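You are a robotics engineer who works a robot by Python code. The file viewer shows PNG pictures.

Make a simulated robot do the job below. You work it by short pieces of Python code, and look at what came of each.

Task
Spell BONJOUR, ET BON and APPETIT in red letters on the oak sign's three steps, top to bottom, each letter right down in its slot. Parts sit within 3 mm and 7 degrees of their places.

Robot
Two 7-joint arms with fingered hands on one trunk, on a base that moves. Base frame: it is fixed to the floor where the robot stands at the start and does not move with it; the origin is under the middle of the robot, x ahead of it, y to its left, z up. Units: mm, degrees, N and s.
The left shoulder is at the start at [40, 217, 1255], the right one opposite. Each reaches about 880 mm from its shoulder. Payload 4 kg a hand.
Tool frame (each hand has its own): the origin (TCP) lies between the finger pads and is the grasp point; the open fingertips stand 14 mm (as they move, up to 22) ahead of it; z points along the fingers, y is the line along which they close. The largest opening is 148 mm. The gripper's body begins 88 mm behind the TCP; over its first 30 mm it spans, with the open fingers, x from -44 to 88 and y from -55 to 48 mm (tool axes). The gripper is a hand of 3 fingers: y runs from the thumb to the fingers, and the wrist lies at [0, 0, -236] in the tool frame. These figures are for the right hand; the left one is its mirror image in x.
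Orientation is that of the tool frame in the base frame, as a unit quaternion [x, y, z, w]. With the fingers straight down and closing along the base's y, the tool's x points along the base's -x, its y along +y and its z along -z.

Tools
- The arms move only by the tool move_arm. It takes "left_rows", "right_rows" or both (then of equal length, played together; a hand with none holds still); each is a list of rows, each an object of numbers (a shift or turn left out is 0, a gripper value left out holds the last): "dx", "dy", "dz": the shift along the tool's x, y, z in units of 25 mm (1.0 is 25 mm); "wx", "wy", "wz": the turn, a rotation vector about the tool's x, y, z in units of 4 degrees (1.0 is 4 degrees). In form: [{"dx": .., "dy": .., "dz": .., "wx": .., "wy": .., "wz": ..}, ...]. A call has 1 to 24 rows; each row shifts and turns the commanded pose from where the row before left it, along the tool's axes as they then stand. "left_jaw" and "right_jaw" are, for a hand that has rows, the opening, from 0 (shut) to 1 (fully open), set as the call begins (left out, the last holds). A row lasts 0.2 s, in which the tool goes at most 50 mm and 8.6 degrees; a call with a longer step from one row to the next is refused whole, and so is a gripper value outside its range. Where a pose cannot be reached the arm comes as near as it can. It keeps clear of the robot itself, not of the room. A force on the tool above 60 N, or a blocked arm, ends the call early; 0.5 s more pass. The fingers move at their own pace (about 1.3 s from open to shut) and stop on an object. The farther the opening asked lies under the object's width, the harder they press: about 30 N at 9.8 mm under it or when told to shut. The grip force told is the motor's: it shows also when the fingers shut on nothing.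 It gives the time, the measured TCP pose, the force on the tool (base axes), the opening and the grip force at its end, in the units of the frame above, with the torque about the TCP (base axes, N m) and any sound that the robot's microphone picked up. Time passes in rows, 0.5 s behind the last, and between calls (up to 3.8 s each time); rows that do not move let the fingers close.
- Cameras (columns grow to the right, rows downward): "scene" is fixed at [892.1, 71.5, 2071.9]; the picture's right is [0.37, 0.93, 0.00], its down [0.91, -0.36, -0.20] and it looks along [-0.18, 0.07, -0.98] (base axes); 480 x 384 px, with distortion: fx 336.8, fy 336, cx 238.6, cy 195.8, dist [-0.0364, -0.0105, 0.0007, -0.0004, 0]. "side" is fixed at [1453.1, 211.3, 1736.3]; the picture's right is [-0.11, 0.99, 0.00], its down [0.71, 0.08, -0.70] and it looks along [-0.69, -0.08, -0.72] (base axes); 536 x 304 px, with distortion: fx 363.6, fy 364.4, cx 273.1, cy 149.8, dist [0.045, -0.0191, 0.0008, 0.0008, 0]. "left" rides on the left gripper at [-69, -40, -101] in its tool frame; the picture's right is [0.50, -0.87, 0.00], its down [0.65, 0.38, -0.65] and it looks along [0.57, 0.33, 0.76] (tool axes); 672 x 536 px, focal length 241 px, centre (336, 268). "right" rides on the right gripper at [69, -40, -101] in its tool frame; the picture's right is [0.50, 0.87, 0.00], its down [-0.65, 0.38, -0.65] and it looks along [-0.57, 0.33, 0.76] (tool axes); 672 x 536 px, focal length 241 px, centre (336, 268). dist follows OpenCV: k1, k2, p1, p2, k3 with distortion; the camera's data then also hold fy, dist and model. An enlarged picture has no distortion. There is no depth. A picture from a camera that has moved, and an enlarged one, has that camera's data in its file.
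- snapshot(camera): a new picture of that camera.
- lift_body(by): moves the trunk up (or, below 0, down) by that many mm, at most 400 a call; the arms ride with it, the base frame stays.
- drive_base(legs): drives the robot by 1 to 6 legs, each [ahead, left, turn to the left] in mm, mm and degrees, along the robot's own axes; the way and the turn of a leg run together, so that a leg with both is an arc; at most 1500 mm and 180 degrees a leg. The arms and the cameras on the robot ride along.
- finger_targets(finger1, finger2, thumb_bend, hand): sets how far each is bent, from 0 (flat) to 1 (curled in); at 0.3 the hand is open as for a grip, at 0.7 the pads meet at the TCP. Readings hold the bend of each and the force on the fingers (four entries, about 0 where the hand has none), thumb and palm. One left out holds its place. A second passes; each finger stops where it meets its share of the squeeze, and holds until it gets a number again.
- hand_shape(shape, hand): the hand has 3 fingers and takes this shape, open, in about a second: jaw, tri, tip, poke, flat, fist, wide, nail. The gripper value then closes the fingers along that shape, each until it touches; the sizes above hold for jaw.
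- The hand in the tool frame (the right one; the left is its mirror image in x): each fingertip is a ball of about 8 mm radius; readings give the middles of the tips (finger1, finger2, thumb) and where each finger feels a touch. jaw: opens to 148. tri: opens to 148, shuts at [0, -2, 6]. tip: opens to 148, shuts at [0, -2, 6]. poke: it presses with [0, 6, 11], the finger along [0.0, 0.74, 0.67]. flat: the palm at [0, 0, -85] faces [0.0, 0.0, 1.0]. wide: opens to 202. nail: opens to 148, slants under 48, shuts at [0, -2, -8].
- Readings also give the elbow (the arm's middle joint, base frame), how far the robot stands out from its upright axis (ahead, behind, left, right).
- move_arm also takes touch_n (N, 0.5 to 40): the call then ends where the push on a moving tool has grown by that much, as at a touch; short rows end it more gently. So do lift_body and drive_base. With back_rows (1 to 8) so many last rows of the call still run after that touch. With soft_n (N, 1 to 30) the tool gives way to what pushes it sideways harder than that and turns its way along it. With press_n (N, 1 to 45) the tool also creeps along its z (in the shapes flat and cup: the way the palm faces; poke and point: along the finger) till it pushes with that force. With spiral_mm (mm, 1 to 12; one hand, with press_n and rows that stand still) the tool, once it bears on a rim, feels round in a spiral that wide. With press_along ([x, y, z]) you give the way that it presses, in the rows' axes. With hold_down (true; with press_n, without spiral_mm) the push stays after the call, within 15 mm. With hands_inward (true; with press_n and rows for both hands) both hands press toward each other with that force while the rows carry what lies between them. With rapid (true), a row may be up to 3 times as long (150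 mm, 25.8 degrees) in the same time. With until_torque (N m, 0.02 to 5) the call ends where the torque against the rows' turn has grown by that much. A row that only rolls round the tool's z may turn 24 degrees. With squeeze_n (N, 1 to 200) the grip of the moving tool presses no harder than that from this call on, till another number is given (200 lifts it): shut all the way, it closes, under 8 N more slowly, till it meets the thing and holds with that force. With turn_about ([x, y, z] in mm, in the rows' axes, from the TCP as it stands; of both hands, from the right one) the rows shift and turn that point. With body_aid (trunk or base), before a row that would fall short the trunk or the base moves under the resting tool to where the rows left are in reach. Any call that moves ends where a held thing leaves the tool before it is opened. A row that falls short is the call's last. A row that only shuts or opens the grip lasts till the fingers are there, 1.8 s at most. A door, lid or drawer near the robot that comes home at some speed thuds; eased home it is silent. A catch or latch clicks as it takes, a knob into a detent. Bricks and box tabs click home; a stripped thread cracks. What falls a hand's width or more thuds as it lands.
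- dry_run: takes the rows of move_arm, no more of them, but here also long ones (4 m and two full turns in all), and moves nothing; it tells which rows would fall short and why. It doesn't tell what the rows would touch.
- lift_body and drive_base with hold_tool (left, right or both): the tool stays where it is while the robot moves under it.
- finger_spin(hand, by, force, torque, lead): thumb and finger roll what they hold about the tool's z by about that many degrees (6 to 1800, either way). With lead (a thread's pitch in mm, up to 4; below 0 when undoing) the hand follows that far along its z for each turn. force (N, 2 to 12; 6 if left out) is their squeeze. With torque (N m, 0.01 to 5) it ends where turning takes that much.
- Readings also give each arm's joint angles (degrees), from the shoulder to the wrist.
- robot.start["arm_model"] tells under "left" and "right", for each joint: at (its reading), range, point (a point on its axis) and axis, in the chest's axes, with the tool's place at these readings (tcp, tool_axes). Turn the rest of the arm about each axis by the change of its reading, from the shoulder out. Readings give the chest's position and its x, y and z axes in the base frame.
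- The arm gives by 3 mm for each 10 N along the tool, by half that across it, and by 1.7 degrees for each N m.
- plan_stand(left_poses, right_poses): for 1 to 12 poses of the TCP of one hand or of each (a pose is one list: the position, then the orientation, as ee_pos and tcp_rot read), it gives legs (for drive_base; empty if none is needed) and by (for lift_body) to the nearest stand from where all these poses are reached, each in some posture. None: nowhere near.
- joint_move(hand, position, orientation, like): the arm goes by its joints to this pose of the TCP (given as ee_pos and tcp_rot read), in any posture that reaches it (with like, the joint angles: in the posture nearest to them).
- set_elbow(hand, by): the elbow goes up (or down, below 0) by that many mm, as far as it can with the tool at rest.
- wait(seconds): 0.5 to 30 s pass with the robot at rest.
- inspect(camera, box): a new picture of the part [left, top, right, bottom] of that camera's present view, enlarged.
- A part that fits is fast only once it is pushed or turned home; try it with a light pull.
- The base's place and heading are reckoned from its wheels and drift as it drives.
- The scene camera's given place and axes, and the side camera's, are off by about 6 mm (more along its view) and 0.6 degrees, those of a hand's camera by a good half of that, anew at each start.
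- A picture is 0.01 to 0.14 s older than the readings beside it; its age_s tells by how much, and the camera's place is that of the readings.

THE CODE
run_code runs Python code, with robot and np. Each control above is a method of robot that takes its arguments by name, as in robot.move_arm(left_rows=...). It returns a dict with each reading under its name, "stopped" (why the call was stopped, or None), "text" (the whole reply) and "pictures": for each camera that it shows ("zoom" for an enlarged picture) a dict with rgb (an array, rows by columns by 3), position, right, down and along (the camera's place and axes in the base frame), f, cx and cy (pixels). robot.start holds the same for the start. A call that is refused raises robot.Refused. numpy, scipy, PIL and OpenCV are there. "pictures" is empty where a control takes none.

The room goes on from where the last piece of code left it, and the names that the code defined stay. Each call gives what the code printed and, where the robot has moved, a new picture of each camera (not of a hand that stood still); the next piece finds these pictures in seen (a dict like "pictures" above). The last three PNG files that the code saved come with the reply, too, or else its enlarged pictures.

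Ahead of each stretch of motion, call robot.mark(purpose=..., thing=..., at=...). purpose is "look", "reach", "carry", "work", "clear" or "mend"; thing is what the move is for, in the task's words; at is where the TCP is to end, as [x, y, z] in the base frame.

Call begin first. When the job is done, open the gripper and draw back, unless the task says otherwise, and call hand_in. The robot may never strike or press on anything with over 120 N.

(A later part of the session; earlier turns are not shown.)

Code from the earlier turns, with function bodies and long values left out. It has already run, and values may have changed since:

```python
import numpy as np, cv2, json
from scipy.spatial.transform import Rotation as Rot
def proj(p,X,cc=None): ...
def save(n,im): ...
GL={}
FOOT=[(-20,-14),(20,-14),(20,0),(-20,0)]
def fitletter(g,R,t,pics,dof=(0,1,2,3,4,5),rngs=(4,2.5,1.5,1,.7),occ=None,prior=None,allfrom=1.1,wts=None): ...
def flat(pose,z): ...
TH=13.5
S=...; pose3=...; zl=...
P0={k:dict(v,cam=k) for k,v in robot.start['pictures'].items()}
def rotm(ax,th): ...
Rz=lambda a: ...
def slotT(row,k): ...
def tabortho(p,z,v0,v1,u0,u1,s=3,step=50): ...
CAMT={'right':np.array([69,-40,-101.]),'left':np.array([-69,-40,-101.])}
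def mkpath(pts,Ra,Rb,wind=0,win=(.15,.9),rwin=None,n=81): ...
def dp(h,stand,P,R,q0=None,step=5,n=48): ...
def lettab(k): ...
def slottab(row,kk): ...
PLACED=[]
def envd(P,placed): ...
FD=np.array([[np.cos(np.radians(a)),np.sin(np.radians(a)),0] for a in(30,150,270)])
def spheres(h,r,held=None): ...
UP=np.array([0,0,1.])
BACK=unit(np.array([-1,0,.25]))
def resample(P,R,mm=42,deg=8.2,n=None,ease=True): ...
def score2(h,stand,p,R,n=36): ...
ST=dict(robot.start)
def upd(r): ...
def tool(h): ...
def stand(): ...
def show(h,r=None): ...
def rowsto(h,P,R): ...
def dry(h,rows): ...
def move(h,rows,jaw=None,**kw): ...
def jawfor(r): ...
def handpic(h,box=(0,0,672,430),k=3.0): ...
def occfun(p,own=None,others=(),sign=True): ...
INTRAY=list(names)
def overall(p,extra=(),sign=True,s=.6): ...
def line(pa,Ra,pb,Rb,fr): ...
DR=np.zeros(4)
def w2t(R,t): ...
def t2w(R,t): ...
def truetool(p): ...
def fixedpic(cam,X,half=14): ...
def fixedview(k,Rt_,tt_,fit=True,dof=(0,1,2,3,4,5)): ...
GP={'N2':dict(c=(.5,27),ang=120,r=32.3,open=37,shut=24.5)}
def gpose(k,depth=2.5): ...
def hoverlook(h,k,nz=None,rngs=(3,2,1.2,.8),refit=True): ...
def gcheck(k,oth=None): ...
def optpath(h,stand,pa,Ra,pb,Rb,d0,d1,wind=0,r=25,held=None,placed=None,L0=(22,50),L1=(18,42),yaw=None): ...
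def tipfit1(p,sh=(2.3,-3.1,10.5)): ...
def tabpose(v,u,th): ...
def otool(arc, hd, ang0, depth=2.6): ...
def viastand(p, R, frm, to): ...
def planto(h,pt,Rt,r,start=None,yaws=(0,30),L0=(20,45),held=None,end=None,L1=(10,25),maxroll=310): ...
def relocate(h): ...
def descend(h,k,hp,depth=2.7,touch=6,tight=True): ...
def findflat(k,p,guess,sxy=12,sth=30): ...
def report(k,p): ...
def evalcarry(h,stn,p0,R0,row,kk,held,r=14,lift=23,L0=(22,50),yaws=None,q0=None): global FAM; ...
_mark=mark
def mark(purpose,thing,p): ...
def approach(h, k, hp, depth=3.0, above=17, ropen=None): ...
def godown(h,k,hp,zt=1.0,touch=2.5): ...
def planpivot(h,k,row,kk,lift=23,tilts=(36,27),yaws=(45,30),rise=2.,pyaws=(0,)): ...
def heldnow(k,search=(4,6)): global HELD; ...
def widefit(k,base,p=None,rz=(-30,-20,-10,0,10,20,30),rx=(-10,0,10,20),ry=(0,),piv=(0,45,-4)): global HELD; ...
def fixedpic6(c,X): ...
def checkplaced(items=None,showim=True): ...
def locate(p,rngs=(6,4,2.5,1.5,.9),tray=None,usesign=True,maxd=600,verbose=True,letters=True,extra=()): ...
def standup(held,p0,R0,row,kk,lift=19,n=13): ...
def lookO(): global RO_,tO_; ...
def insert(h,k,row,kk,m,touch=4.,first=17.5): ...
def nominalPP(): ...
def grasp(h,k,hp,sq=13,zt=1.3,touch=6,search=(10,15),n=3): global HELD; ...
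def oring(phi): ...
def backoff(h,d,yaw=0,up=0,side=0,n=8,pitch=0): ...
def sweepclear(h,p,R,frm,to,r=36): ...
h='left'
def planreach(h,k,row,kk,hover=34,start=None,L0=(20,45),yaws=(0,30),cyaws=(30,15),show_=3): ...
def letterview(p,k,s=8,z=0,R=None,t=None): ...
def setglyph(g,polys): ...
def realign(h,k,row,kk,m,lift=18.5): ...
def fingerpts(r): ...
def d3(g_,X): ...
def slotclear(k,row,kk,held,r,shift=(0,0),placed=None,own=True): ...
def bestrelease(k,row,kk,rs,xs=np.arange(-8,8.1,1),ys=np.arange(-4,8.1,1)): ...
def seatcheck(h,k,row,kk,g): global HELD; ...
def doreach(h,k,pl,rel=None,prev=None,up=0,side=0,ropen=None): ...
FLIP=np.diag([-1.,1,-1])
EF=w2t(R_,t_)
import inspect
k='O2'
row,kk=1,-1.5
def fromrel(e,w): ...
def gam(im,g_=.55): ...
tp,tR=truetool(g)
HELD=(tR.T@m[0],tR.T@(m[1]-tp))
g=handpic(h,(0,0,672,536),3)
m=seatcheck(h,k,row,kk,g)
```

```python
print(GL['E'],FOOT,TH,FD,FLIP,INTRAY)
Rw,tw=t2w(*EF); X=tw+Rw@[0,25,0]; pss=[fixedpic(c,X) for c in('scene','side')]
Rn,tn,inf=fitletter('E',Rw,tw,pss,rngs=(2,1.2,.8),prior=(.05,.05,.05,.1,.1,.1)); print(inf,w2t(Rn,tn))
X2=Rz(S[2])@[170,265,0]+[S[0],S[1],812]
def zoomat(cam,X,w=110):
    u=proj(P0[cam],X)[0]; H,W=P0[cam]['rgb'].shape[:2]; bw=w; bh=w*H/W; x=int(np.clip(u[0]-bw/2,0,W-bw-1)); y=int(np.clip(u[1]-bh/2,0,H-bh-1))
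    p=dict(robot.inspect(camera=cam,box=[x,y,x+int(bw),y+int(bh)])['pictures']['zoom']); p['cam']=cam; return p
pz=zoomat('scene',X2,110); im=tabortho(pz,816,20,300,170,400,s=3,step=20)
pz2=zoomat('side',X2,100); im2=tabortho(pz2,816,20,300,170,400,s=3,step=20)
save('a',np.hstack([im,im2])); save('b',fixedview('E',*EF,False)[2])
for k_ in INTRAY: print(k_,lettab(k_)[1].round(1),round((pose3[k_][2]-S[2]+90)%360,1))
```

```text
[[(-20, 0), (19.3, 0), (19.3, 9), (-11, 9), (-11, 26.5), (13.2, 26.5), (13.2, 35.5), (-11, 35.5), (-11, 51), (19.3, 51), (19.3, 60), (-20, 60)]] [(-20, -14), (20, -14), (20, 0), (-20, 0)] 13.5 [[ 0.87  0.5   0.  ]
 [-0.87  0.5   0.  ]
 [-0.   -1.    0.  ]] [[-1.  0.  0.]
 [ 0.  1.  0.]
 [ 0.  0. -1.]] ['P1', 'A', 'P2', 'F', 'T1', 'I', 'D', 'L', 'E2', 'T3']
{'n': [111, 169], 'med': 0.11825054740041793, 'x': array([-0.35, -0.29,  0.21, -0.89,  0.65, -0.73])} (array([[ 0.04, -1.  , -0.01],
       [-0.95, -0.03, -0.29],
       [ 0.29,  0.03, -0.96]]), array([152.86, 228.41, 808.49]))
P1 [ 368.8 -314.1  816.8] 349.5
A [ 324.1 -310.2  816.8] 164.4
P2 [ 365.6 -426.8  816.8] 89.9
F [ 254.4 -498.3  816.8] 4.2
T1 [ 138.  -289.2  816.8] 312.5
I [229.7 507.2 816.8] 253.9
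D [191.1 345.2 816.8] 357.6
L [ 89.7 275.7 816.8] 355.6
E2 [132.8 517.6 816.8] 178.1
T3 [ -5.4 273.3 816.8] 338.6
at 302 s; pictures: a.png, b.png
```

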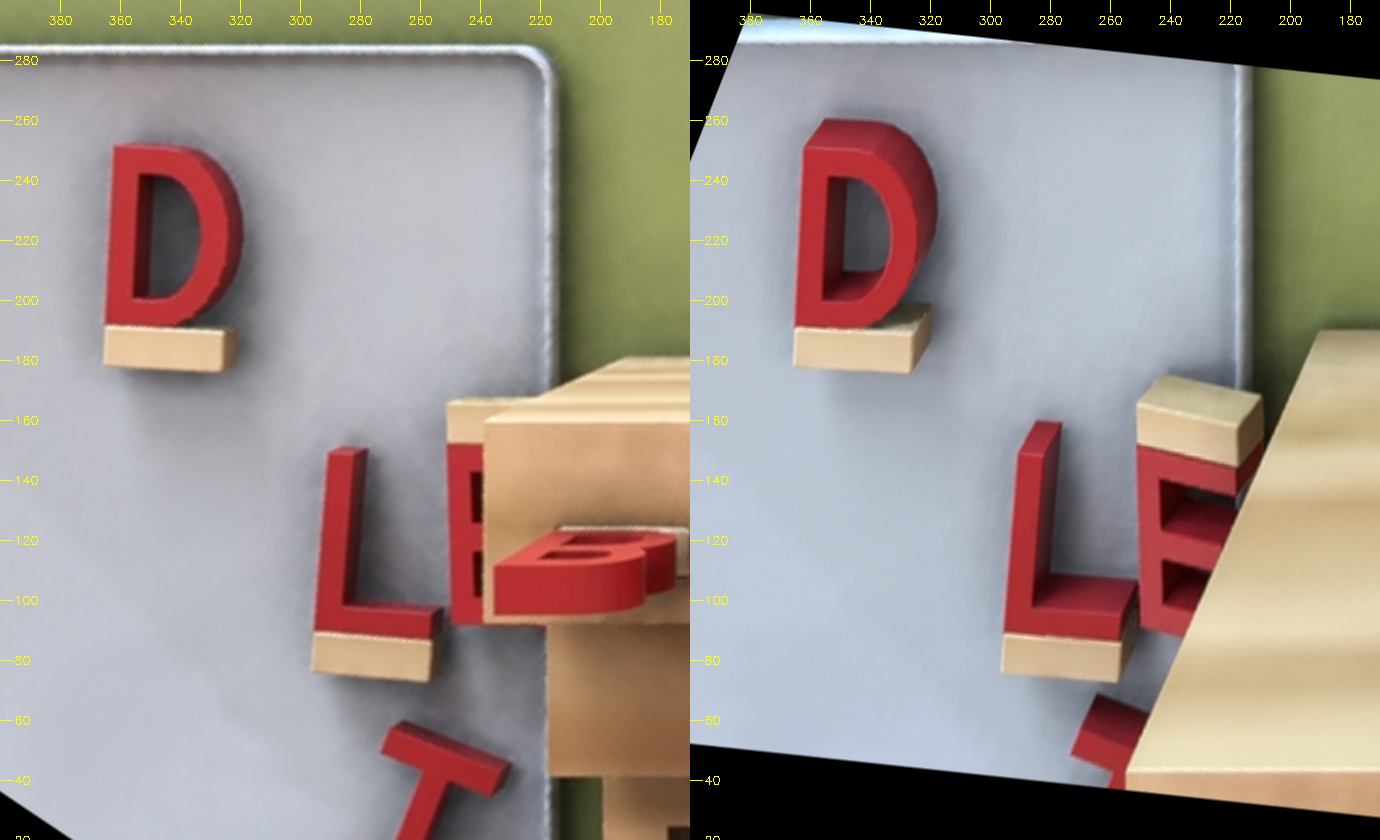

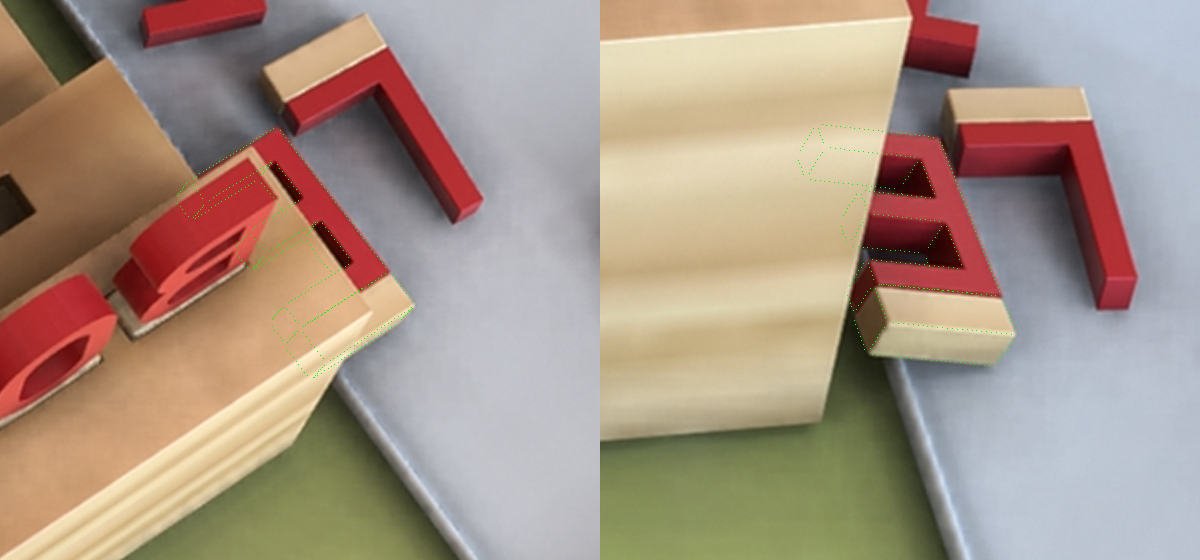

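```python
EF=w2t(Rn,tn)
setglyph('e',[[(-x,y) for x,y in GL['E'][0]][::-1]])
GP['e1']=dict(c=(2.6,39.4),ang=112.5,r=GP['E1']['r'],open=31.8,shut=22.5); print(GP['E1'])
pose3['e1']=tabpose(244.5,265.5,90.); print(lettab('e1')); gcheck('e1')
PLACED.append(('O2',1,-1.5)); nominalPP()
pt,Rt=gpose('e1'); Ra,ta=lettab('e1'); Rg=Ra@Rt; print('grip',ta+Ra@pt,'cam',Rg@CAMT[h],'fingers',(FD@Rg.T).round(2))
hook=EF[1]+EF[0]@[-1.,17.75,-13.5]; print('hook',hook)
ph=hook-Rg@(FD[0]*40)+[0,0,3+15+32]; print(ph)
pl=planto(h,ph,Rg,18.5,yaws=(0,20))
# later poses
Rv=np.array([[0,-1,0],[-1,0,0],[0,0,-1.]]); pv=slotT(0,3)+[-7.5,0,2+55.5+6]; Rv2=Rz(180)@Rv; pv2=slotT(1,2.5)+[7.5,0,2+55.5+6]
stn=stand(); q0=dp(h,stn,pl['P'],pl['R'],q0=np.array(ST[h+'_joint angles']),step=10)['q'][-1]
Rb,tb=slottab(0,3); pb=tb+Rb@pt+[0,0,21]; pa=ta+Ra@pt
for cy in(30,15,45):
  for w in(-1,0,1):
    r2=mkpath([pa,pb],Rg,Rb@Rt,0,n=2)[2]
    if abs(r2+360*w)>310: continue
    c=optpath(h,stn,pa,Rg,pb,Rb@Rt,UP,BACK,w,r=26,held=(pt,Rt),yaw=cy); d=dp(h,stn,c['P'],c['R'],q0=q0,step=10)
    print(cy,w,round(c['roll']),None if d is None else (round(d['cost']),d['m'],d['jump'],d['q'][0].round(),d['q'][-1].round()))
print(score2(h,stn,pv,Rv),score2(h,stn,pv2,Rv2))
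```

```text
{'c': (-2.6, 39.4), 'ang': 127.5, 'r': 26, 'open': 31.8, 'shut': 22.5}
(array([[ 0., -1.,  0.],
       [ 1.,  0.,  0.],
       [ 0.,  0.,  1.]]), array([244.5 , 265.5 , 816.83]))
e1 open tips [[32.0, 27.2], [-22.6, 20.0], [-1.6, 70.9]] own [4.  2.8 2.9] tray [14.3 10.3 18.5] contacts [[26.0, 30.0, 26.0, 23.0], [-19.0, 23.0, 27.0, 5.0], [-1.0, 66.0, 27.0, 8.0]]
grip [205.1  268.1  819.33] cam [-48.44  63.36 101.  ] fingers [[ 0.61 -0.79  0.  ]
 [-0.99 -0.13  0.  ]
 [ 0.38  0.92  0.  ]]
hook [135.29 232.73 821.55]
[110.94 264.47 871.55]
cost 2977 yaw 20 roll 110 len 455 m 19 jump 10 viol 5 [  34.   59.  -21.   85.  110. -131.  -15.] dry: None
30 -1 -180 (19569, np.float64(7.071756560278606), np.float64(20.896653233104416), array([  51.,   47.,  -24.,   44.,   85., -114.,  -50.]), array([ -8.,  12., -14., 117., -51., -74., 160.]))
30 0 180 (19702, np.float64(16.021573113983187), np.float64(18.379735449762364), array([  51.,   47.,  -24.,   44.,   85., -114.,  -50.]), array([  18.,   42.,  -63.,  117.,   -3., -136., -148.]))
15 -1 -180 (19799, np.float64(7.130315232562111), np.float64(22.872300878432668), array([  51.,   47.,  -24.,   44.,   85., -114.,  -50.]), array([ -8.,  12., -14., 117., -51., -74., 160.]))
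15 0 180 (16778, np.float64(14.123609214966052), np.float64(14.021803286781108), array([  51.,   47.,  -24.,   44.,   85., -114.,  -50.]), array([  18.,   42.,  -63.,  117.,   -3., -136., -148.]))
45 -1 -180 (20365, np.float64(7.1150337133509085), np.float64(28.50859138365456), array([  51.,   47.,  -24.,   44.,   85., -114.,  -50.]), array([ -8.,  12., -14., 117., -51., -74., 160.]))
45 0 180 (21848, np.float64(13.550510589047462), np.float64(26.85964611985628), array([  51.,   47.,  -24.,   44.,   85., -114.,  -50.]), array([  18.,   42.,  -63.,  117.,   -3., -136., -148.]))
45.80429967899329 40.60116571929774
at 302 s; pictures: scene, side
```

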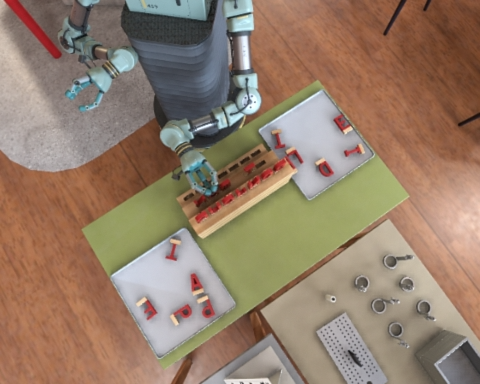

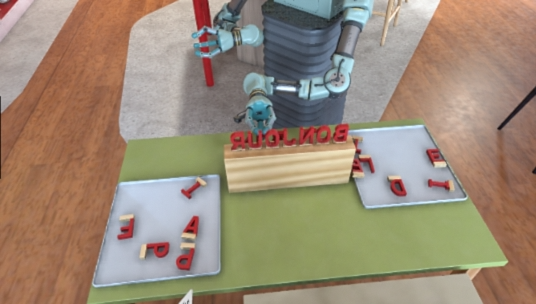

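```python
def leave(h,pl,rel,prev,nxt,up=0,side=0,ropen=None,purpose='reach',cut=6,**kw):
    Pr,Rr=resample(pl['P'],pl['R']); p0,R0=tool(h); sh=np.array([0,side,up],float)
    Pr=Pr+np.outer(np.clip(np.linspace(1.6,-.6,len(Pr)),0,1),sh); head=[p0,p0]+([p0+sh] if np.linalg.norm(sh)>.4 else []); pre=len(head); Pr=np.vstack(head+[Pr]); Rr=np.concatenate([[R0]*pre,Rr]); rows=rowsto(h,Pr,Rr); n=len(rows)
    c=max(pre+4,n-24); _mark('clear','letter '+prev,Pr[c-1]); r=move(h,rows[:c],jawfor(rel))
    if not r['stopped']: _mark(purpose,'letter '+nxt,Pr[-1]); r=move(h,rows[c:],jawfor(ropen or rel),**kw)
    show(h,r); print(n,'rows err',(tool(h)[0]-Pr[-1]).round(1)); return r
r=leave(h,pl,18.5,'O','E',up=-1,side=-1,purpose='mend')
checkplaced(); nominalPP()
```

```text
left t 308.0 stop None p [111.2 265.  868.4] z [-0.  0. -1.] F [0.2, -0.1, 0.6] gap 21.4 grip 0.0 ff [0.0, 0.0, 0.1, 0.1, 0.0, 0.1] 
   tips [[-15.4, 9.5, 5.5], [16.2, 9.4, 6.6], [-0.4, -18.5, 6.4]] r [18.1 18.7 18.5] q [  38.   64.  -32.   86.  110. -120.  -18.] elb [ -79.  472. 1083.]
    left joints allow a turn about the tool's z of : [170.0, -190.0]
23 rows err [ 0.2  0.5 -3.2]
placed O2 [-1.5  1.5  1.9] [ 0.3  0.9 -0.9] [93] 0.11
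at 308 s; pictures: scene, left, side, c.png
```

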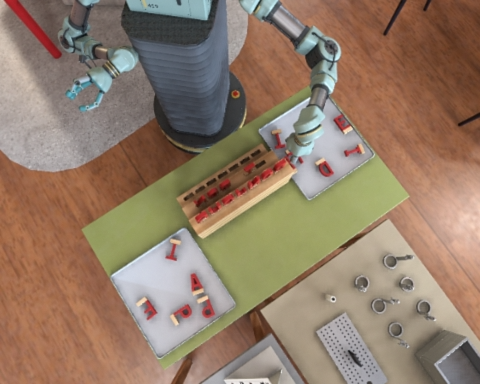

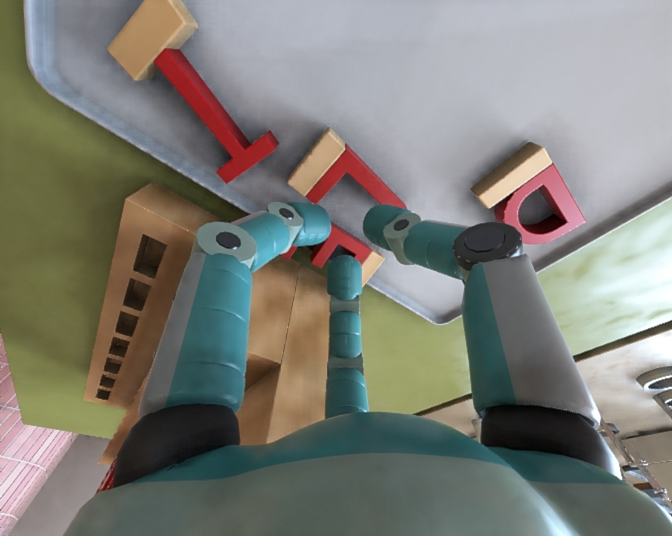

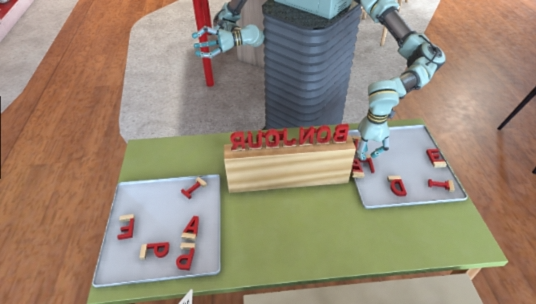

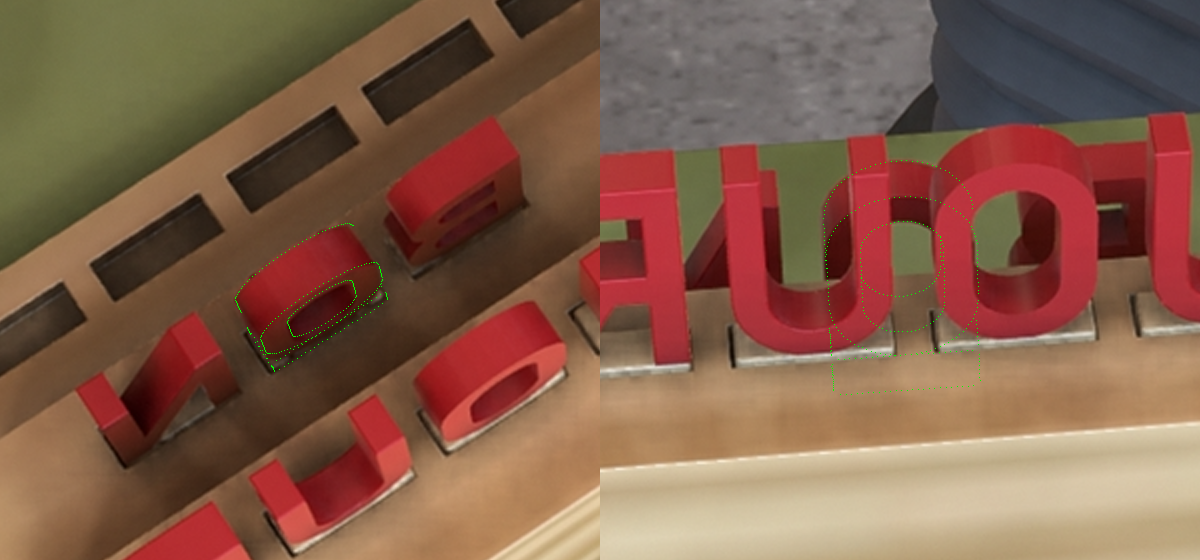

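```python
hp=handpic(h); hp['dr']=DR.copy(); locate(hp,(4,3,2,1.2,.8),extra=[('E1',t2w(*EF))]); tp,tR=truetool(hp); p0,R0=tool(h); print('true-read',(tp-p0).round(2),np.degrees(Rot.from_matrix(tR@R0.T).as_rotvec()).round(2))
save('a',overall(hp,[('E',)+t2w(*EF)],s=.55))
_mark('mend','letter E',p0); r=upd(robot.finger_targets(hand=h,finger1=1.,finger2=.505,thumb_bend=1.)); show(h,r); print(r['text'][-700:])
```

```text
locate [ 1.68 -2.69 -0.68  0.07 -0.    0.03] med 0.147 [('D', 223), ('L', 182), ('T3', 254)] 189
true-read [-0.26  3.08 -1.32] [ 0.07  0.03 -0.03]
left t 310.3 stop None p [111.2 263.6 868.9] z [-0.01  0.   -1.  ] F [0.0, -0.4, 0.6] gap 0.0 grip 0.2 ff [0.0, 0.0, 0.1, 0.1, 0.0, 0.0] 
   tips [[-3.6, 18.0, 0.9], [38.9, 22.3, 5.7], [0.4, 8.1, -7.0]] r [18.4 44.8  8.1] q [  38.   64.  -32.   86.  110. -120.  -18.] elb [ -77.  469. 1080.]
    left_mean force : [-0.1, -0.04, -0.01]
    right_mean force : [-0.06, 0.1, 0.02]

right_wrist_force: [-0.4, 0.4, -0.2]
right_mean force: [-0.06, 0.1, 0.02]
right_torque: [-0.02, 0.02, -0.01]
right_finger_gap: 57.4
right_gripper_force: 0.1
right_shape: tri
right_bend: [0.55, 0.55, 0.54]
right_finger forces: [0.0, 0.1, 0.0, 0.0, 0.1, 0.0]
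right_fingertips: [[32.6, 17.8, 6.1], [-31.1, 16.4, 6.0], [-0.4, -35.7, 5.4]]
right_joint angles: [13.2, 36.8, -60.6, 137.4, -7.1, -144.8, -47.5]
right_elbow: [-167.4, -208.4, 908.4]
trunk travel left (down, up): [-374.0, 132.0]
robot x, y, heading: [-59.9, 211.5, -31.0]
stands out: [525.0, 276.0, 610.0, 488.0]
chest position: [-56.4, 208.6, 1202.3]
chest axes: [[0.8571, -0.5151, -0.003], [0.5151, 0.8571, -0.0011], [0.0031, -0.0006, 1.0]]
at 310 s; pictures: scene, left, side, a.png
```

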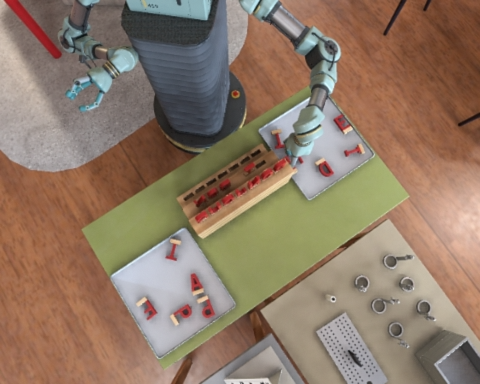

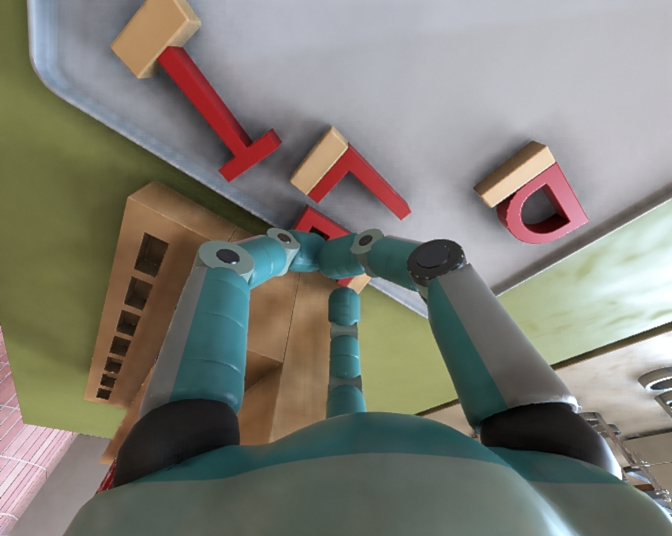

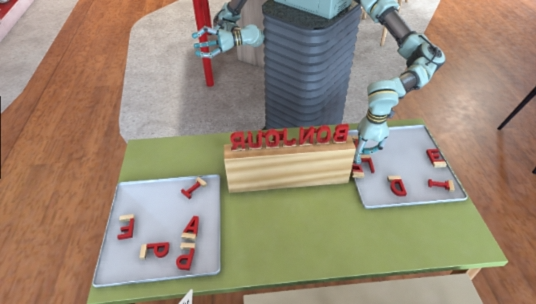

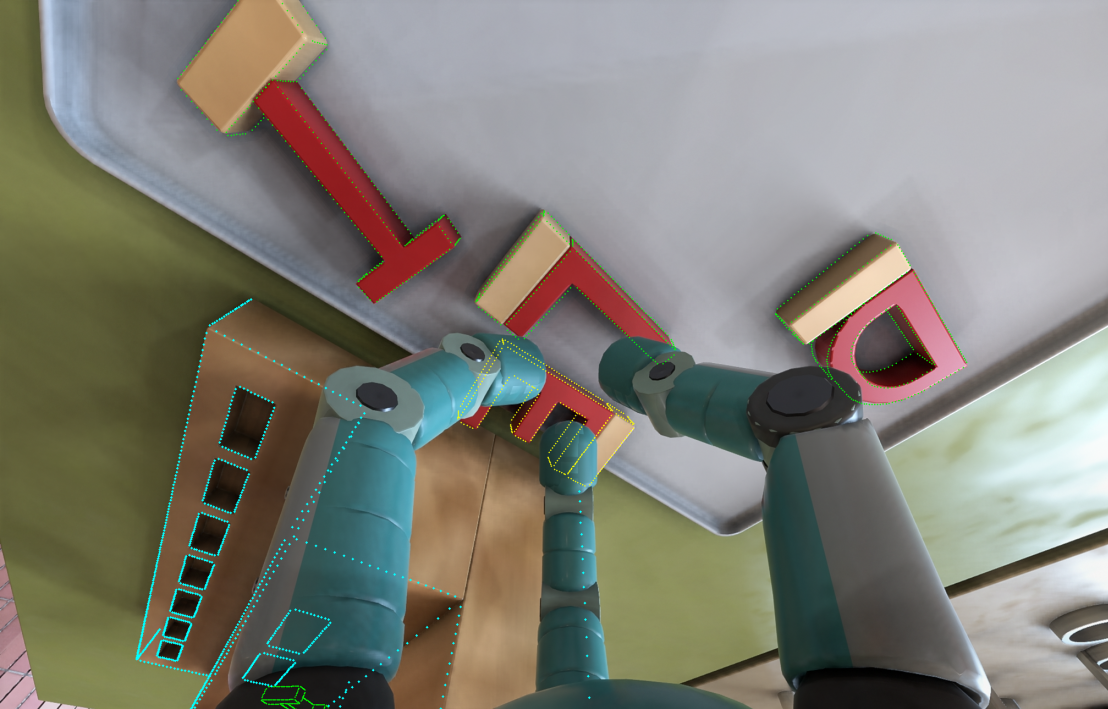

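```python
off=tp-p0; tipH=np.array(ST[h+'_fingertips'])[1]
hook=EF[1]+EF[0]@[-1.,18.5,-13.5]+[0,0,2.2]
Rh=rotm(np.array([0,1.,0]),np.radians(9))@Rg; print(Rh[:,2])
pk=hook-Rh@tipH-off; print('TCP',pk,'finger1',pk+off+Rh@np.array(ST[h+'_fingertips'])[0])
DRAG=np.array([(6,0,0),(14,1,0),(26,5,-.8),(40,11,-3),(54,19,-4.6),(68,27,-4.7),(80,33,-4.7),(88,35.5,-4.7),(92,36,-4.7)],float)
p0,R0=tool(h); P,R=line(p0,R0,pk+[0,0,16],Rh,[.3,.7,1]); zs=[12,8,5,3,1.5,0]; P=np.vstack([P,[pk+[0,0,z] for z in zs]]); R=np.concatenate([R,[Rh]*len(zs)])
print(dry(h,rowsto(h,np.vstack([P,pk+DRAG]),np.concatenate([R,[Rh]*len(DRAG)]))))
SPh,SRh=spheres(h,45); print('clear',(envd(pk+off+SPh@Rh.T,PLACED)-SRh).round())
```

```text
[-0.16  0.   -0.99]
TCP [108.62 265.12 835.01] finger1 [ 98.13 252.95 834.4 ]
None
clear [ -8.  11.  25.  22.  25.   3.  22.  40.  55.  57.  -6.  12.  30.  46.  71.  21.  28.  33.  33. 107.]
at 310 s; pictures: scene, side
```

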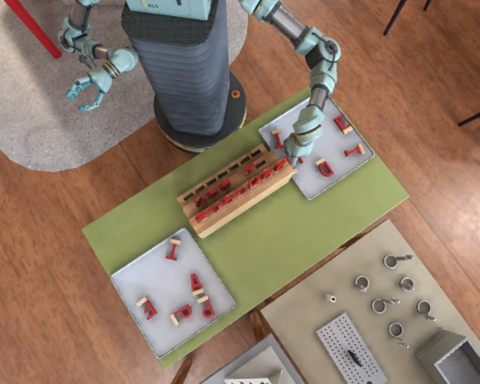

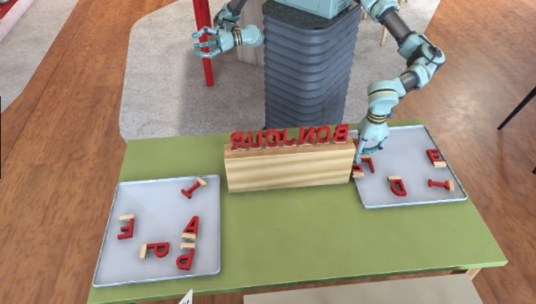

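```python
_mark('mend','letter E',pk); r=move(h,rowsto(h,P,R),touch_n=2.5); show(h,r); print('err',(tool(h)[0]-pk).round(1))
pz2=zoomat('side',Rz(S[2])@[140,245,0]+[S[0],S[1],825],70); save('a',cv2.resize(pz2['rgb'],None,fx=2,fy=2,interpolation=cv2.INTER_CUBIC))
```

```text
left t 312.9 stop None p [109.4 265.4 834.3] z [-0.15  0.   -0.99] F [-0.3, 0.2, -0.5] gap 0.0 grip 0.1 ff [0.1, 0.2, 0.1, 0.1, 0.0, 0.0] 
   tips [[-3.7, 24.2, 0.7], [38.9, 22.3, 5.7], [0.0, 13.7, -7.1]] r [24.5 44.8 13.7] q [  40.   58.  -32.   74.  114. -125.  -23.] elb [ -74.  445. 1065.]
    left joints allow a turn about the tool's z of : [160.0, -200.0]
err [ 0.8  0.3 -0.7]
at 313 s; pictures: scene, left, side, a.png
```

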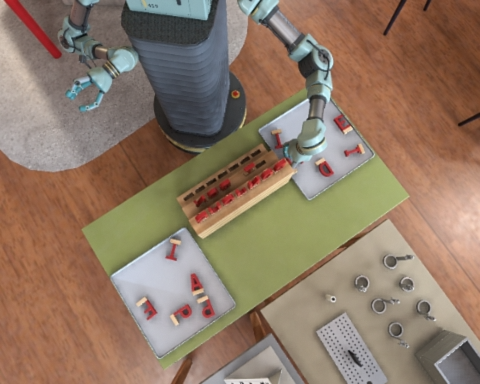

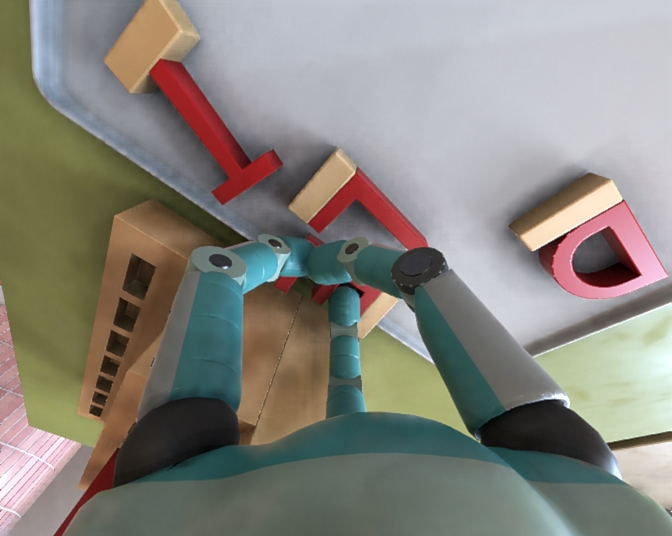

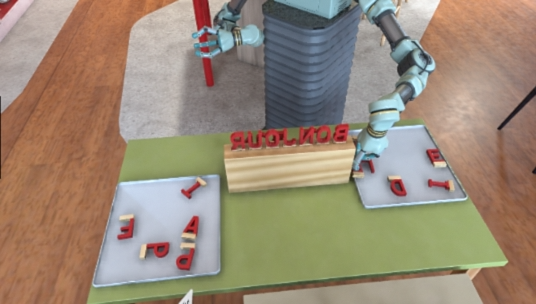

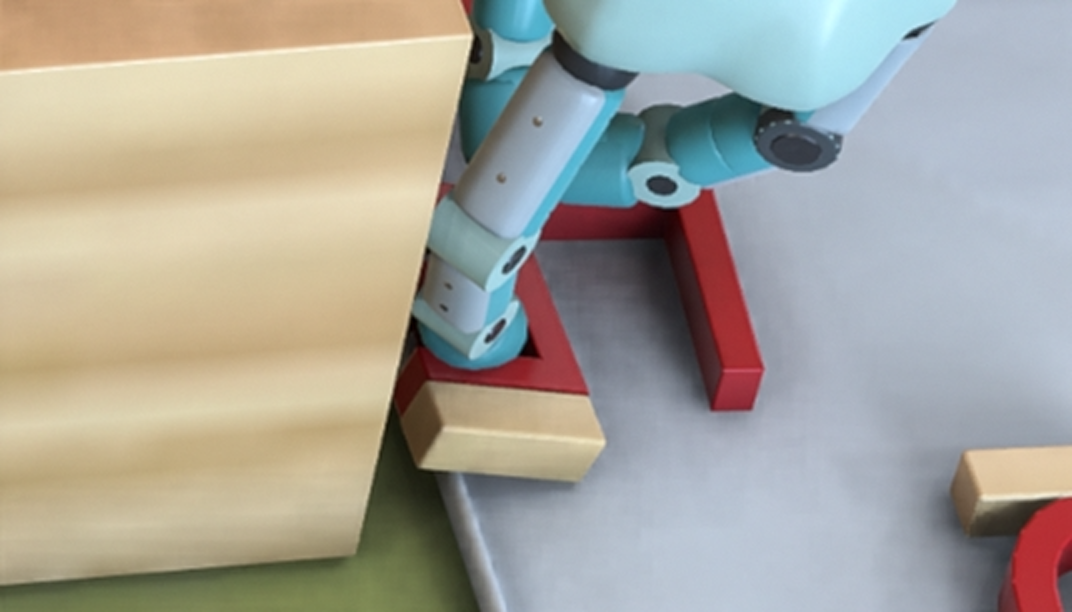

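```python
_mark('mend','letter E',pk+DRAG[-1]); r=move(h,rowsto(h,pk+DRAG,[Rh]*len(DRAG)),touch_n=4); show(h,r); print('err',(tool(h)[0]-pk-DRAG[-1]).round(1))
pz2=zoomat('side',Rz(S[2])@[200,265,0]+[S[0],S[1],825],80); save('a',cv2.resize(pz2['rgb'],None,fx=2,fy=2,interpolation=cv2.INTER_CUBIC))
```

```text
left t 318.5 stop None p [199.6 300.9 830.5] z [-0.16  0.   -0.99] F [-0.8, 0.9, -0.4] gap 5.9 grip 0.0 ff [0.1, 0.1, 0.0, 0.0, 0.0, 0.0] 
   tips [[0.9, 15.7, -2.2], [38.9, 23.2, 6.3], [-0.4, 24.4, -20.9]] r [15.7 45.3 24.4] q [  61.   47.  -32.   27.   92. -118.  -59.] elb [ -41.  350. 1096.]
    left joints allow a turn about the tool's z of : [110.0, -230.0]
err [-1.1 -0.2  0.2]
at 318 s; pictures: scene, left, side, a.png
```

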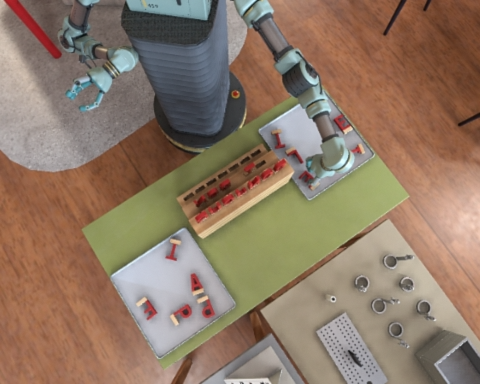

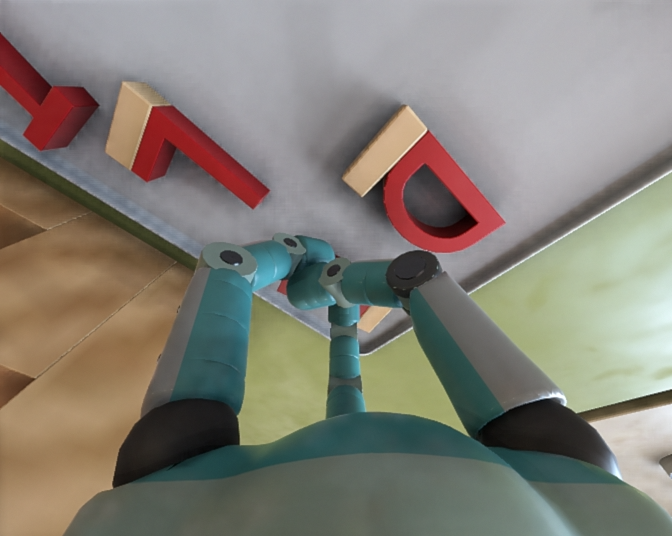

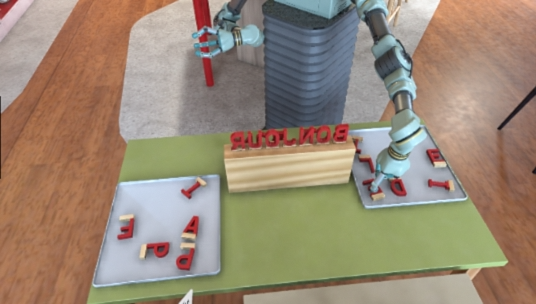

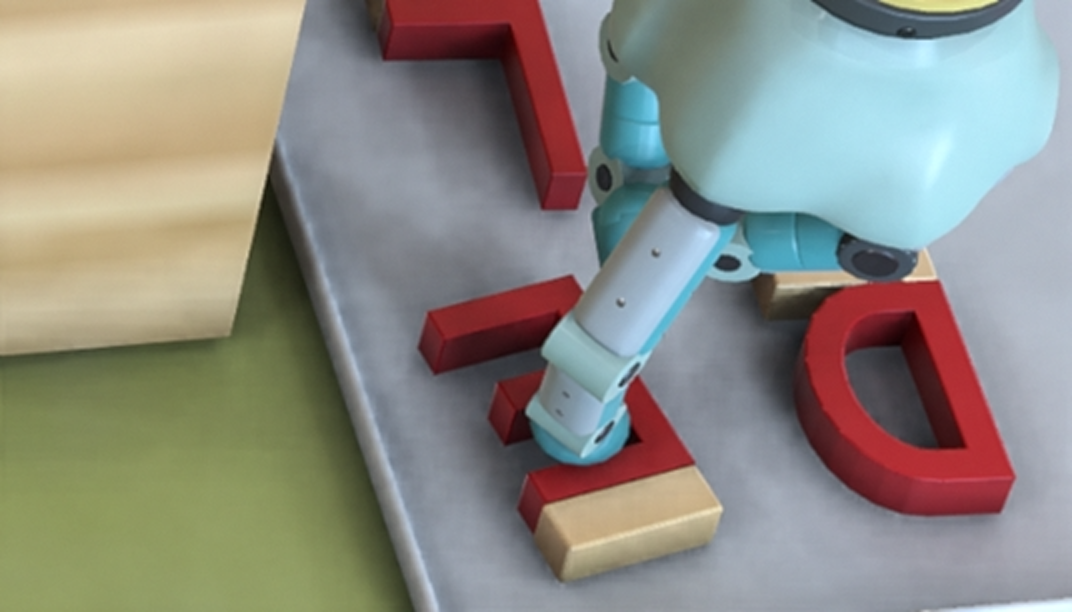

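```python
Xe=Rz(S[2])@[220,265,0]+[S[0],S[1],816]; pss=[fixedpic(c,Xe) for c in('scene','side')]
best=None
for th in(100,108,116):
    for dv,du in((0,0),(-3,5),(0,8)):
        R_,t_,inf=fitletter('e',*flat(tabpose(242+dv,268+du,th),zl),pss,dof=(0,1,5),rngs=(5,3.5,2.5,1.6,1.2,.8),prior=[.05]*6); sc=sum(inf['n'])*np.exp(-3*inf['med'])
        if best is None or sc>best[0]: best=(sc,R_,t_,inf)
_,R_,t_,inf=best; pose3['e1']=np.array([t_[0],t_[1],np.degrees(np.arctan2(R_[1,0],R_[0,0]))]); print(inf,lettab('e1')[1],pose3['e1'][2]-S[2]); gcheck('e1')
save('a',fixedview('e',*w2t(R_,t_),False)[2]); pt,Rt=gpose('e1'); Ra,ta=lettab('e1'); Rg=Ra@Rt; print('grip',ta+Ra@pt,'cam',Rg@CAMT[h]); print(stand())
```

```text
{'n': [295, 295], 'med': 0.18673664708358156, 'x': array([ 4.37, -2.28, -6.82])} [243.72 269.41 816.83] 101.17922675641155
e1 open tips [[32.0, 27.2], [-22.6, 20.0], [-1.6, 70.9]] own [4.  2.8 2.9] tray [16.4 11.4 23.7] contacts [[26.0, 30.0, 26.0, 23.0], [-19.0, 23.0, 27.0, 5.0], [-1.0, 66.0, 27.0, 8.0]]
grip [204.56 264.32 819.33] cam [-59.81  52.77 101.  ]
(np.float64(-565.394181003054), np.float64(194.05946119788177), np.float64(-43.20400629041455), np.float64(1204.3))
at 318 s; pictures: a.png
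```

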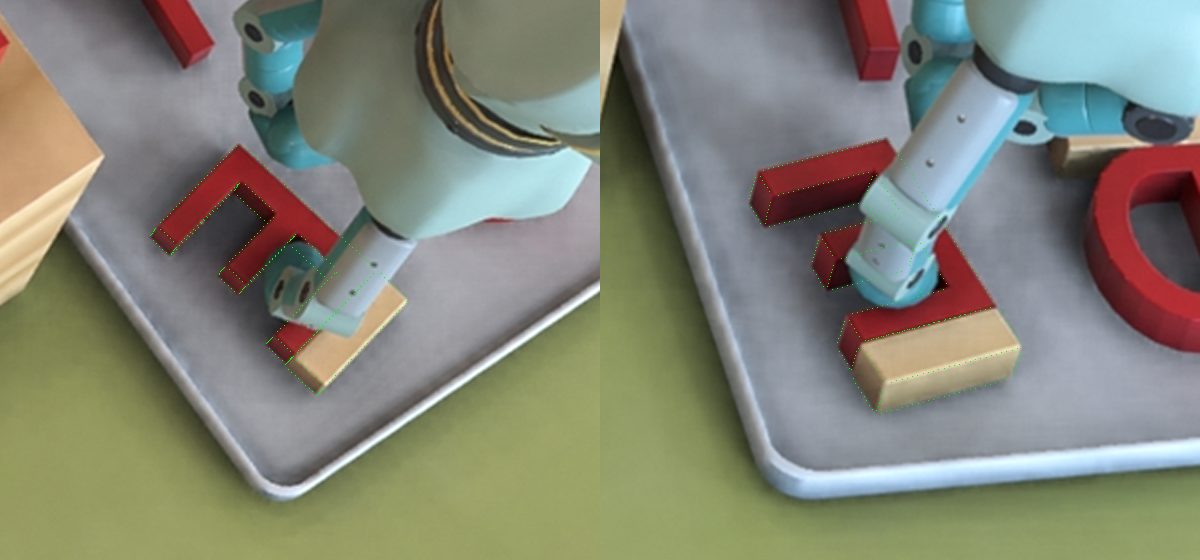

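```python
k='e1'; row,kk=0,3; INTRAY.append('e1'); stn=stand(); q0=np.array(ST[h+'_joint angles'])
Rb,tb=slottab(0,3); pb=tb+Rb@pt+[0,0,22]; pa=ta+Ra@pt
for cy in(15,0,30):
  for w in(-1,0,1):
    r2=mkpath([pa,pb],Rg,Rb@Rt,0,n=2)[2]
    if abs(r2+360*w)>310: continue
    c=optpath(h,stn,pa,Rg,pb,Rb@Rt,UP,BACK,w,r=26,held=(pt,Rt),yaw=cy); d=dp(h,stn,c['P'],c['R'],q0=q0,step=10)
    b=resample(c['P'],c['R'],n=22,ease=False)
    print(cy,w,round(c['roll']),None if d is None else (round(d['cost']),round(d['m']),round(d['jump']),d['q'][0].round(),d['q'][-1].round(),d['E'][-1].round()),dry(h,rowsto(h,np.vstack([[pa+[0,0,20],pa],b[0]]),np.concatenate([[Rg,Rg],b[1]]))))
```

```text
15 0 -169 (9301, 7, 23, array([  52.,   48.,  -33.,   44.,   90., -110.,  -39.]), array([ -8.,  12., -14., 116., -51., -74., 160.]), array([-360.,  390.,  846.])) None
15 1 191 (6354, 14, 12, array([  52.,   48.,  -33.,   44.,   90., -110.,  -39.]), array([  18.,   42.,  -63.,  116.,   -3., -135., -148.]), array([-162.,  419.,  936.])) None
0 0 -169 (10672, 7, 29, array([  52.,   48.,  -33.,   44.,   90., -110.,  -39.]), array([ -8.,  12., -14., 116., -51., -74., 160.]), array([-360.,  390.,  846.])) None
0 1 191 (7478, 8, 20, array([  52.,   48.,  -33.,   44.,   90., -110.,  -39.]), array([  18.,   42.,  -63.,  116.,   -3., -135., -148.]), array([-162.,  419.,  936.])) None
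30 0 -169 (9307, 7, 20, array([  52.,   48.,  -33.,   44.,   90., -110.,  -39.]), array([ -8.,  12., -14., 116., -51., -74., 160.]), array([-360.,  390.,  846.])) None
30 1 191 (9466, 16, 18, array([  52.,   48.,  -33.,   44.,   90., -110.,  -39.]), array([  18.,   42.,  -63.,  116.,   -3., -135., -148.]), array([-162.,  419.,  936.])) None
at 318 s; pictures: scene, side
```

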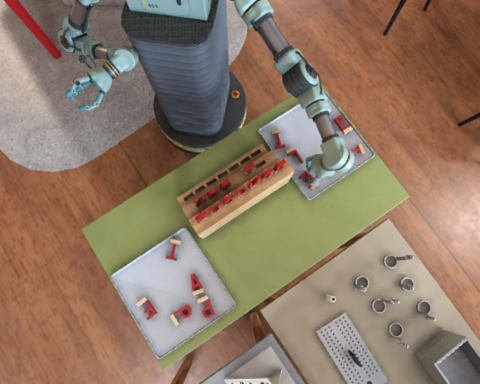

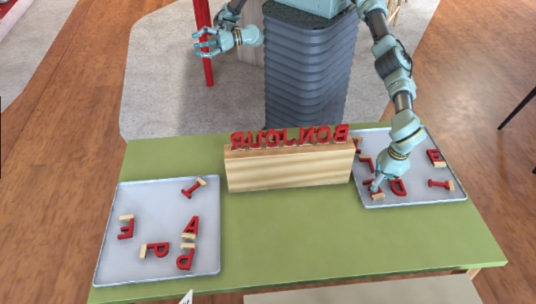

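```python
PURP='mend'; YAW=15
p0,R0=tool(h); off=np.array([-.3,3.,-1.3]); ph=pa+[0,0,32]-off
mark('reach','letter E',p0+[0,0,17]); r=move(h,rowsto(h,np.array([p0+[0,0,4],p0+[0,0,11],p0+[0,0,17]]),[R0]*3))
p0,R0=tool(h); P,R=line(p0,R0,ph,Rg,[.15,.42,.72,.92,1]); P[:,2]+=np.array([3,5,4,1.5,0]); mark('reach','letter E',ph); r=move(h,rowsto(h,P,R),jawfor(31.8)); show(h,r); print(ST['left_shape'])
hp=hoverlook(h,k,rngs=(4,3,2,1.2,.8)); report(k,hp)
```

```text
left t 321.9 stop None p [205.  260.5 853.8] z [ 0. -0. -1.] F [0.2, 0.8, -0.3] gap 47.4 grip 0.1 ff [0.0, 0.0, 0.1, 0.0, 0.0, 0.1] 
   tips [[-27.4, 16.3, 6.2], [27.1, 15.4, 5.8], [0.5, -31.6, 5.6]] r [31.9 31.2 31.6] q [  53.   51.  -31.   52.   95. -118.  -31.] elb [ -50.  382. 1078.]
    left joints allow a turn about the tool's z of : [140.0, -200.0]
tri
locate [-2.5  -6.41 -0.63 -0.62  1.03  1.02] med 0.159 [('D', 300), ('L', 139), ('e1', 251)] 2
letter refit [247] [ 0.14 -0.04  0.23] 0.13
true-read [-3.17  2.7  -2.81] [ 0.68 -1.42 -0.09]
e1 at [243.7 269.7 816.8] heading -168.6 tips in letter [[-2.4, 73.7, 27.1], [-22.8, 23.2, 28.8], [30.8, 29.3, 29.0]] tcp [ 1.9 42.3 34.2]
at 322 s; pictures: scene, left, side, a.png
```

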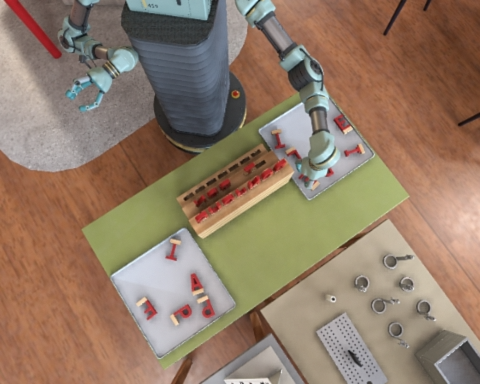

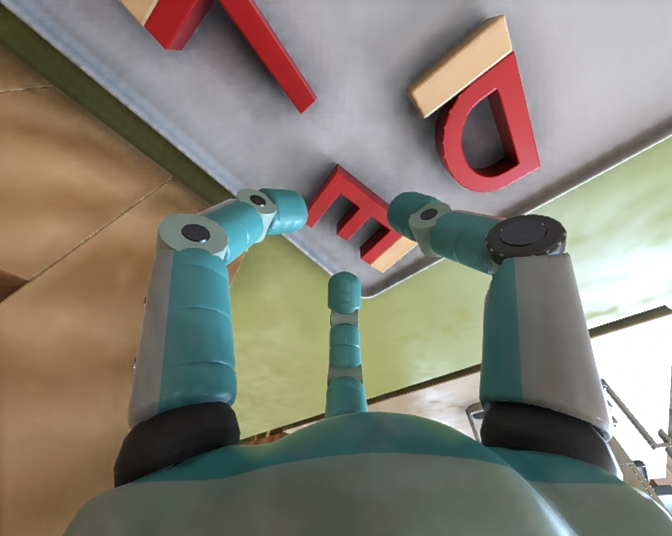

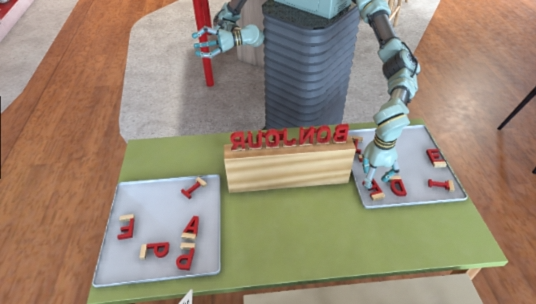

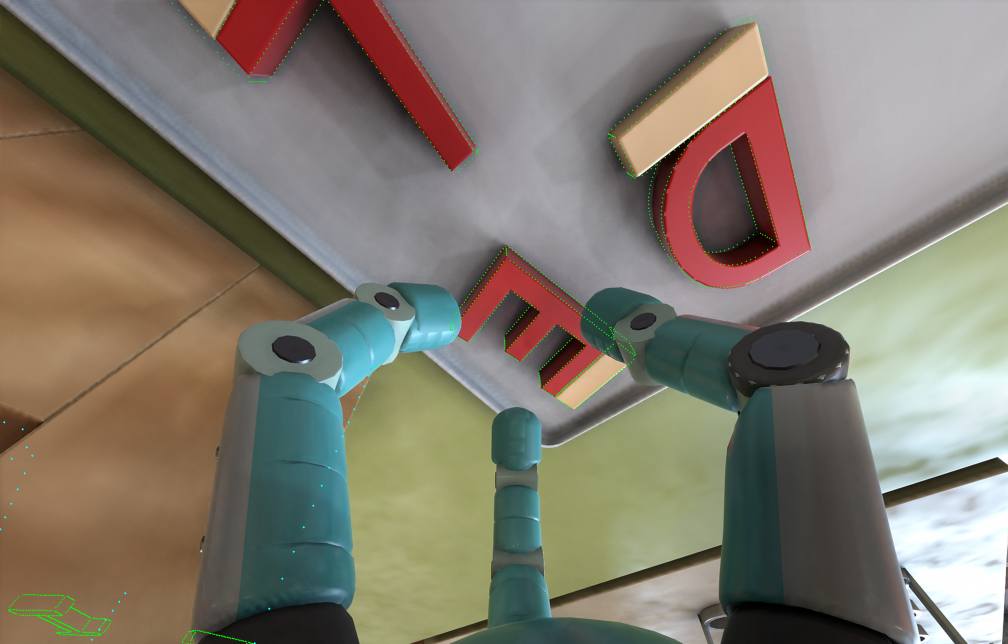

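```python
q=dict(hp); q['nz']=np.array([1.68,-2.69,-.68,.07,0,.03]); oth=[(o,flat(pose3[o],zl)) for o in INTRAY]
R_,t_,inf=fitletter('e',*flat(pose3[k],zl),[q],dof=(0,1,2,5),rngs=(4,3,2,1.2,.8),occ=occfun(q,k,oth),prior=[.05]*6); print(inf)
tp,tR=truetool(q); Rt_,tt_=w2t(R_,t_); print('tcp in letter',(tp-tt_)@Rt_)
R2,t2,inf=fitletter('e',*flat(pose3[k],zl),[q],dof=(0,1,5),rngs=(4,3,2,1.2,.8),occ=occfun(q,k,oth),prior=[.05]*6); print(inf); Rt2,tt2=w2t(R2,t2); print('tcp in letter',(tp-tt2)@Rt2)
for kk_ in('D','L'):
    R3,t3,inf=fitletter(kk_,*flat(pose3[kk_],zl),[q],dof=(0,1,2,5),rngs=(4,3,2,1.2,.8),occ=occfun(q,kk_,oth),prior=[.05]*6); print(kk_,inf)
```

```text
{'n': [251], 'med': 0.07129555077032924, 'x': array([-0.52, -1.33,  0.69,  0.32])}
tcp in letter [ 2.3  41.27 34.95]
{'n': [251], 'med': 0.11707454026009603, 'x': array([-0.73, -1.56,  0.35])}
tcp in letter [ 2.51 41.5  35.63]
D {'n': [315], 'med': 0.16939713577406107, 'x': array([-0.24,  1.95, -0.94, -0.35])}
L {'n': [157], 'med': 0.06451005674192731, 'x': array([ 0.46,  0.21,  0.73, -0.4 ])}
at 322 s; pictures: none, as the robot has not moved
```

```python
pose3[k]=np.array([t2[0],t2[1],np.degrees(np.arctan2(R2[1,0],R2[0,0]))]); hp=q
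r=grasp(h,k,hp,14,zt=1.5,search=(10,24))
```

```text
err above [-0.1  0.5 -1.2]
left t 324.1 stop None p [206.2 261.5 820.3] z [-0. -0. -1.] F [0.2, 0.0, -1.0] gap 47.4 grip 0.0 ff [0.0, 0.0, 0.0, 0.0, 0.0, 0.1] 
   tips [[-27.4, 16.3, 6.2], [27.1, 15.4, 5.8], [0.5, -31.6, 5.6]] r [31.9 31.2 31.6] q [  52.   49.  -31.   46.   90. -112.  -37.] elb [ -53.  373. 1069.]
    left joints allow a turn about the tool's z of : [130.0, -210.0]
err [-0.9  0.6  0.6]
left t 326.0 stop None p [206.2 261.4 819.9] z [ 0. -0. -1.] F [-0.2, 0.1, 0.9] gap 27.3 grip 3.0 ff [0.8, 9.0, 0.0, 0.0, 2.1, 0.0] 
   tips [[-13.6, 6.5, 2.6], [11.9, 5.7, 3.0], [0.3, -17.4, 3.5]] r [15.1 13.2 17.4] q [  52.   49.  -31.   46.   90. -112.  -37.] elb [ -56.  372. 1070.]
    left_mean force : [-0.16, 0.03, 0.96]
    left_touch : [[-7.9, 2.6, 3.6], [15.9, 6.6, 3.2], [4.5, -13.4, 4.2]]
    right_mean force : [-0.21, 0.05, 0.1]
    left joints allow a turn about the tool's z of : [130.0, -210.0]
TCP above face 1.7
held n [67] med 0.04 tips in letter [[15.6, 40.1, -4.2], [0.7, 19.4, -4.2], [26.1, 14.6, -5.2]] sdf [-4.6  7.1  6.1] turn [ 0.4 -1.1 14.9]
at 326 s; pictures: scene, left, side, b.png
```

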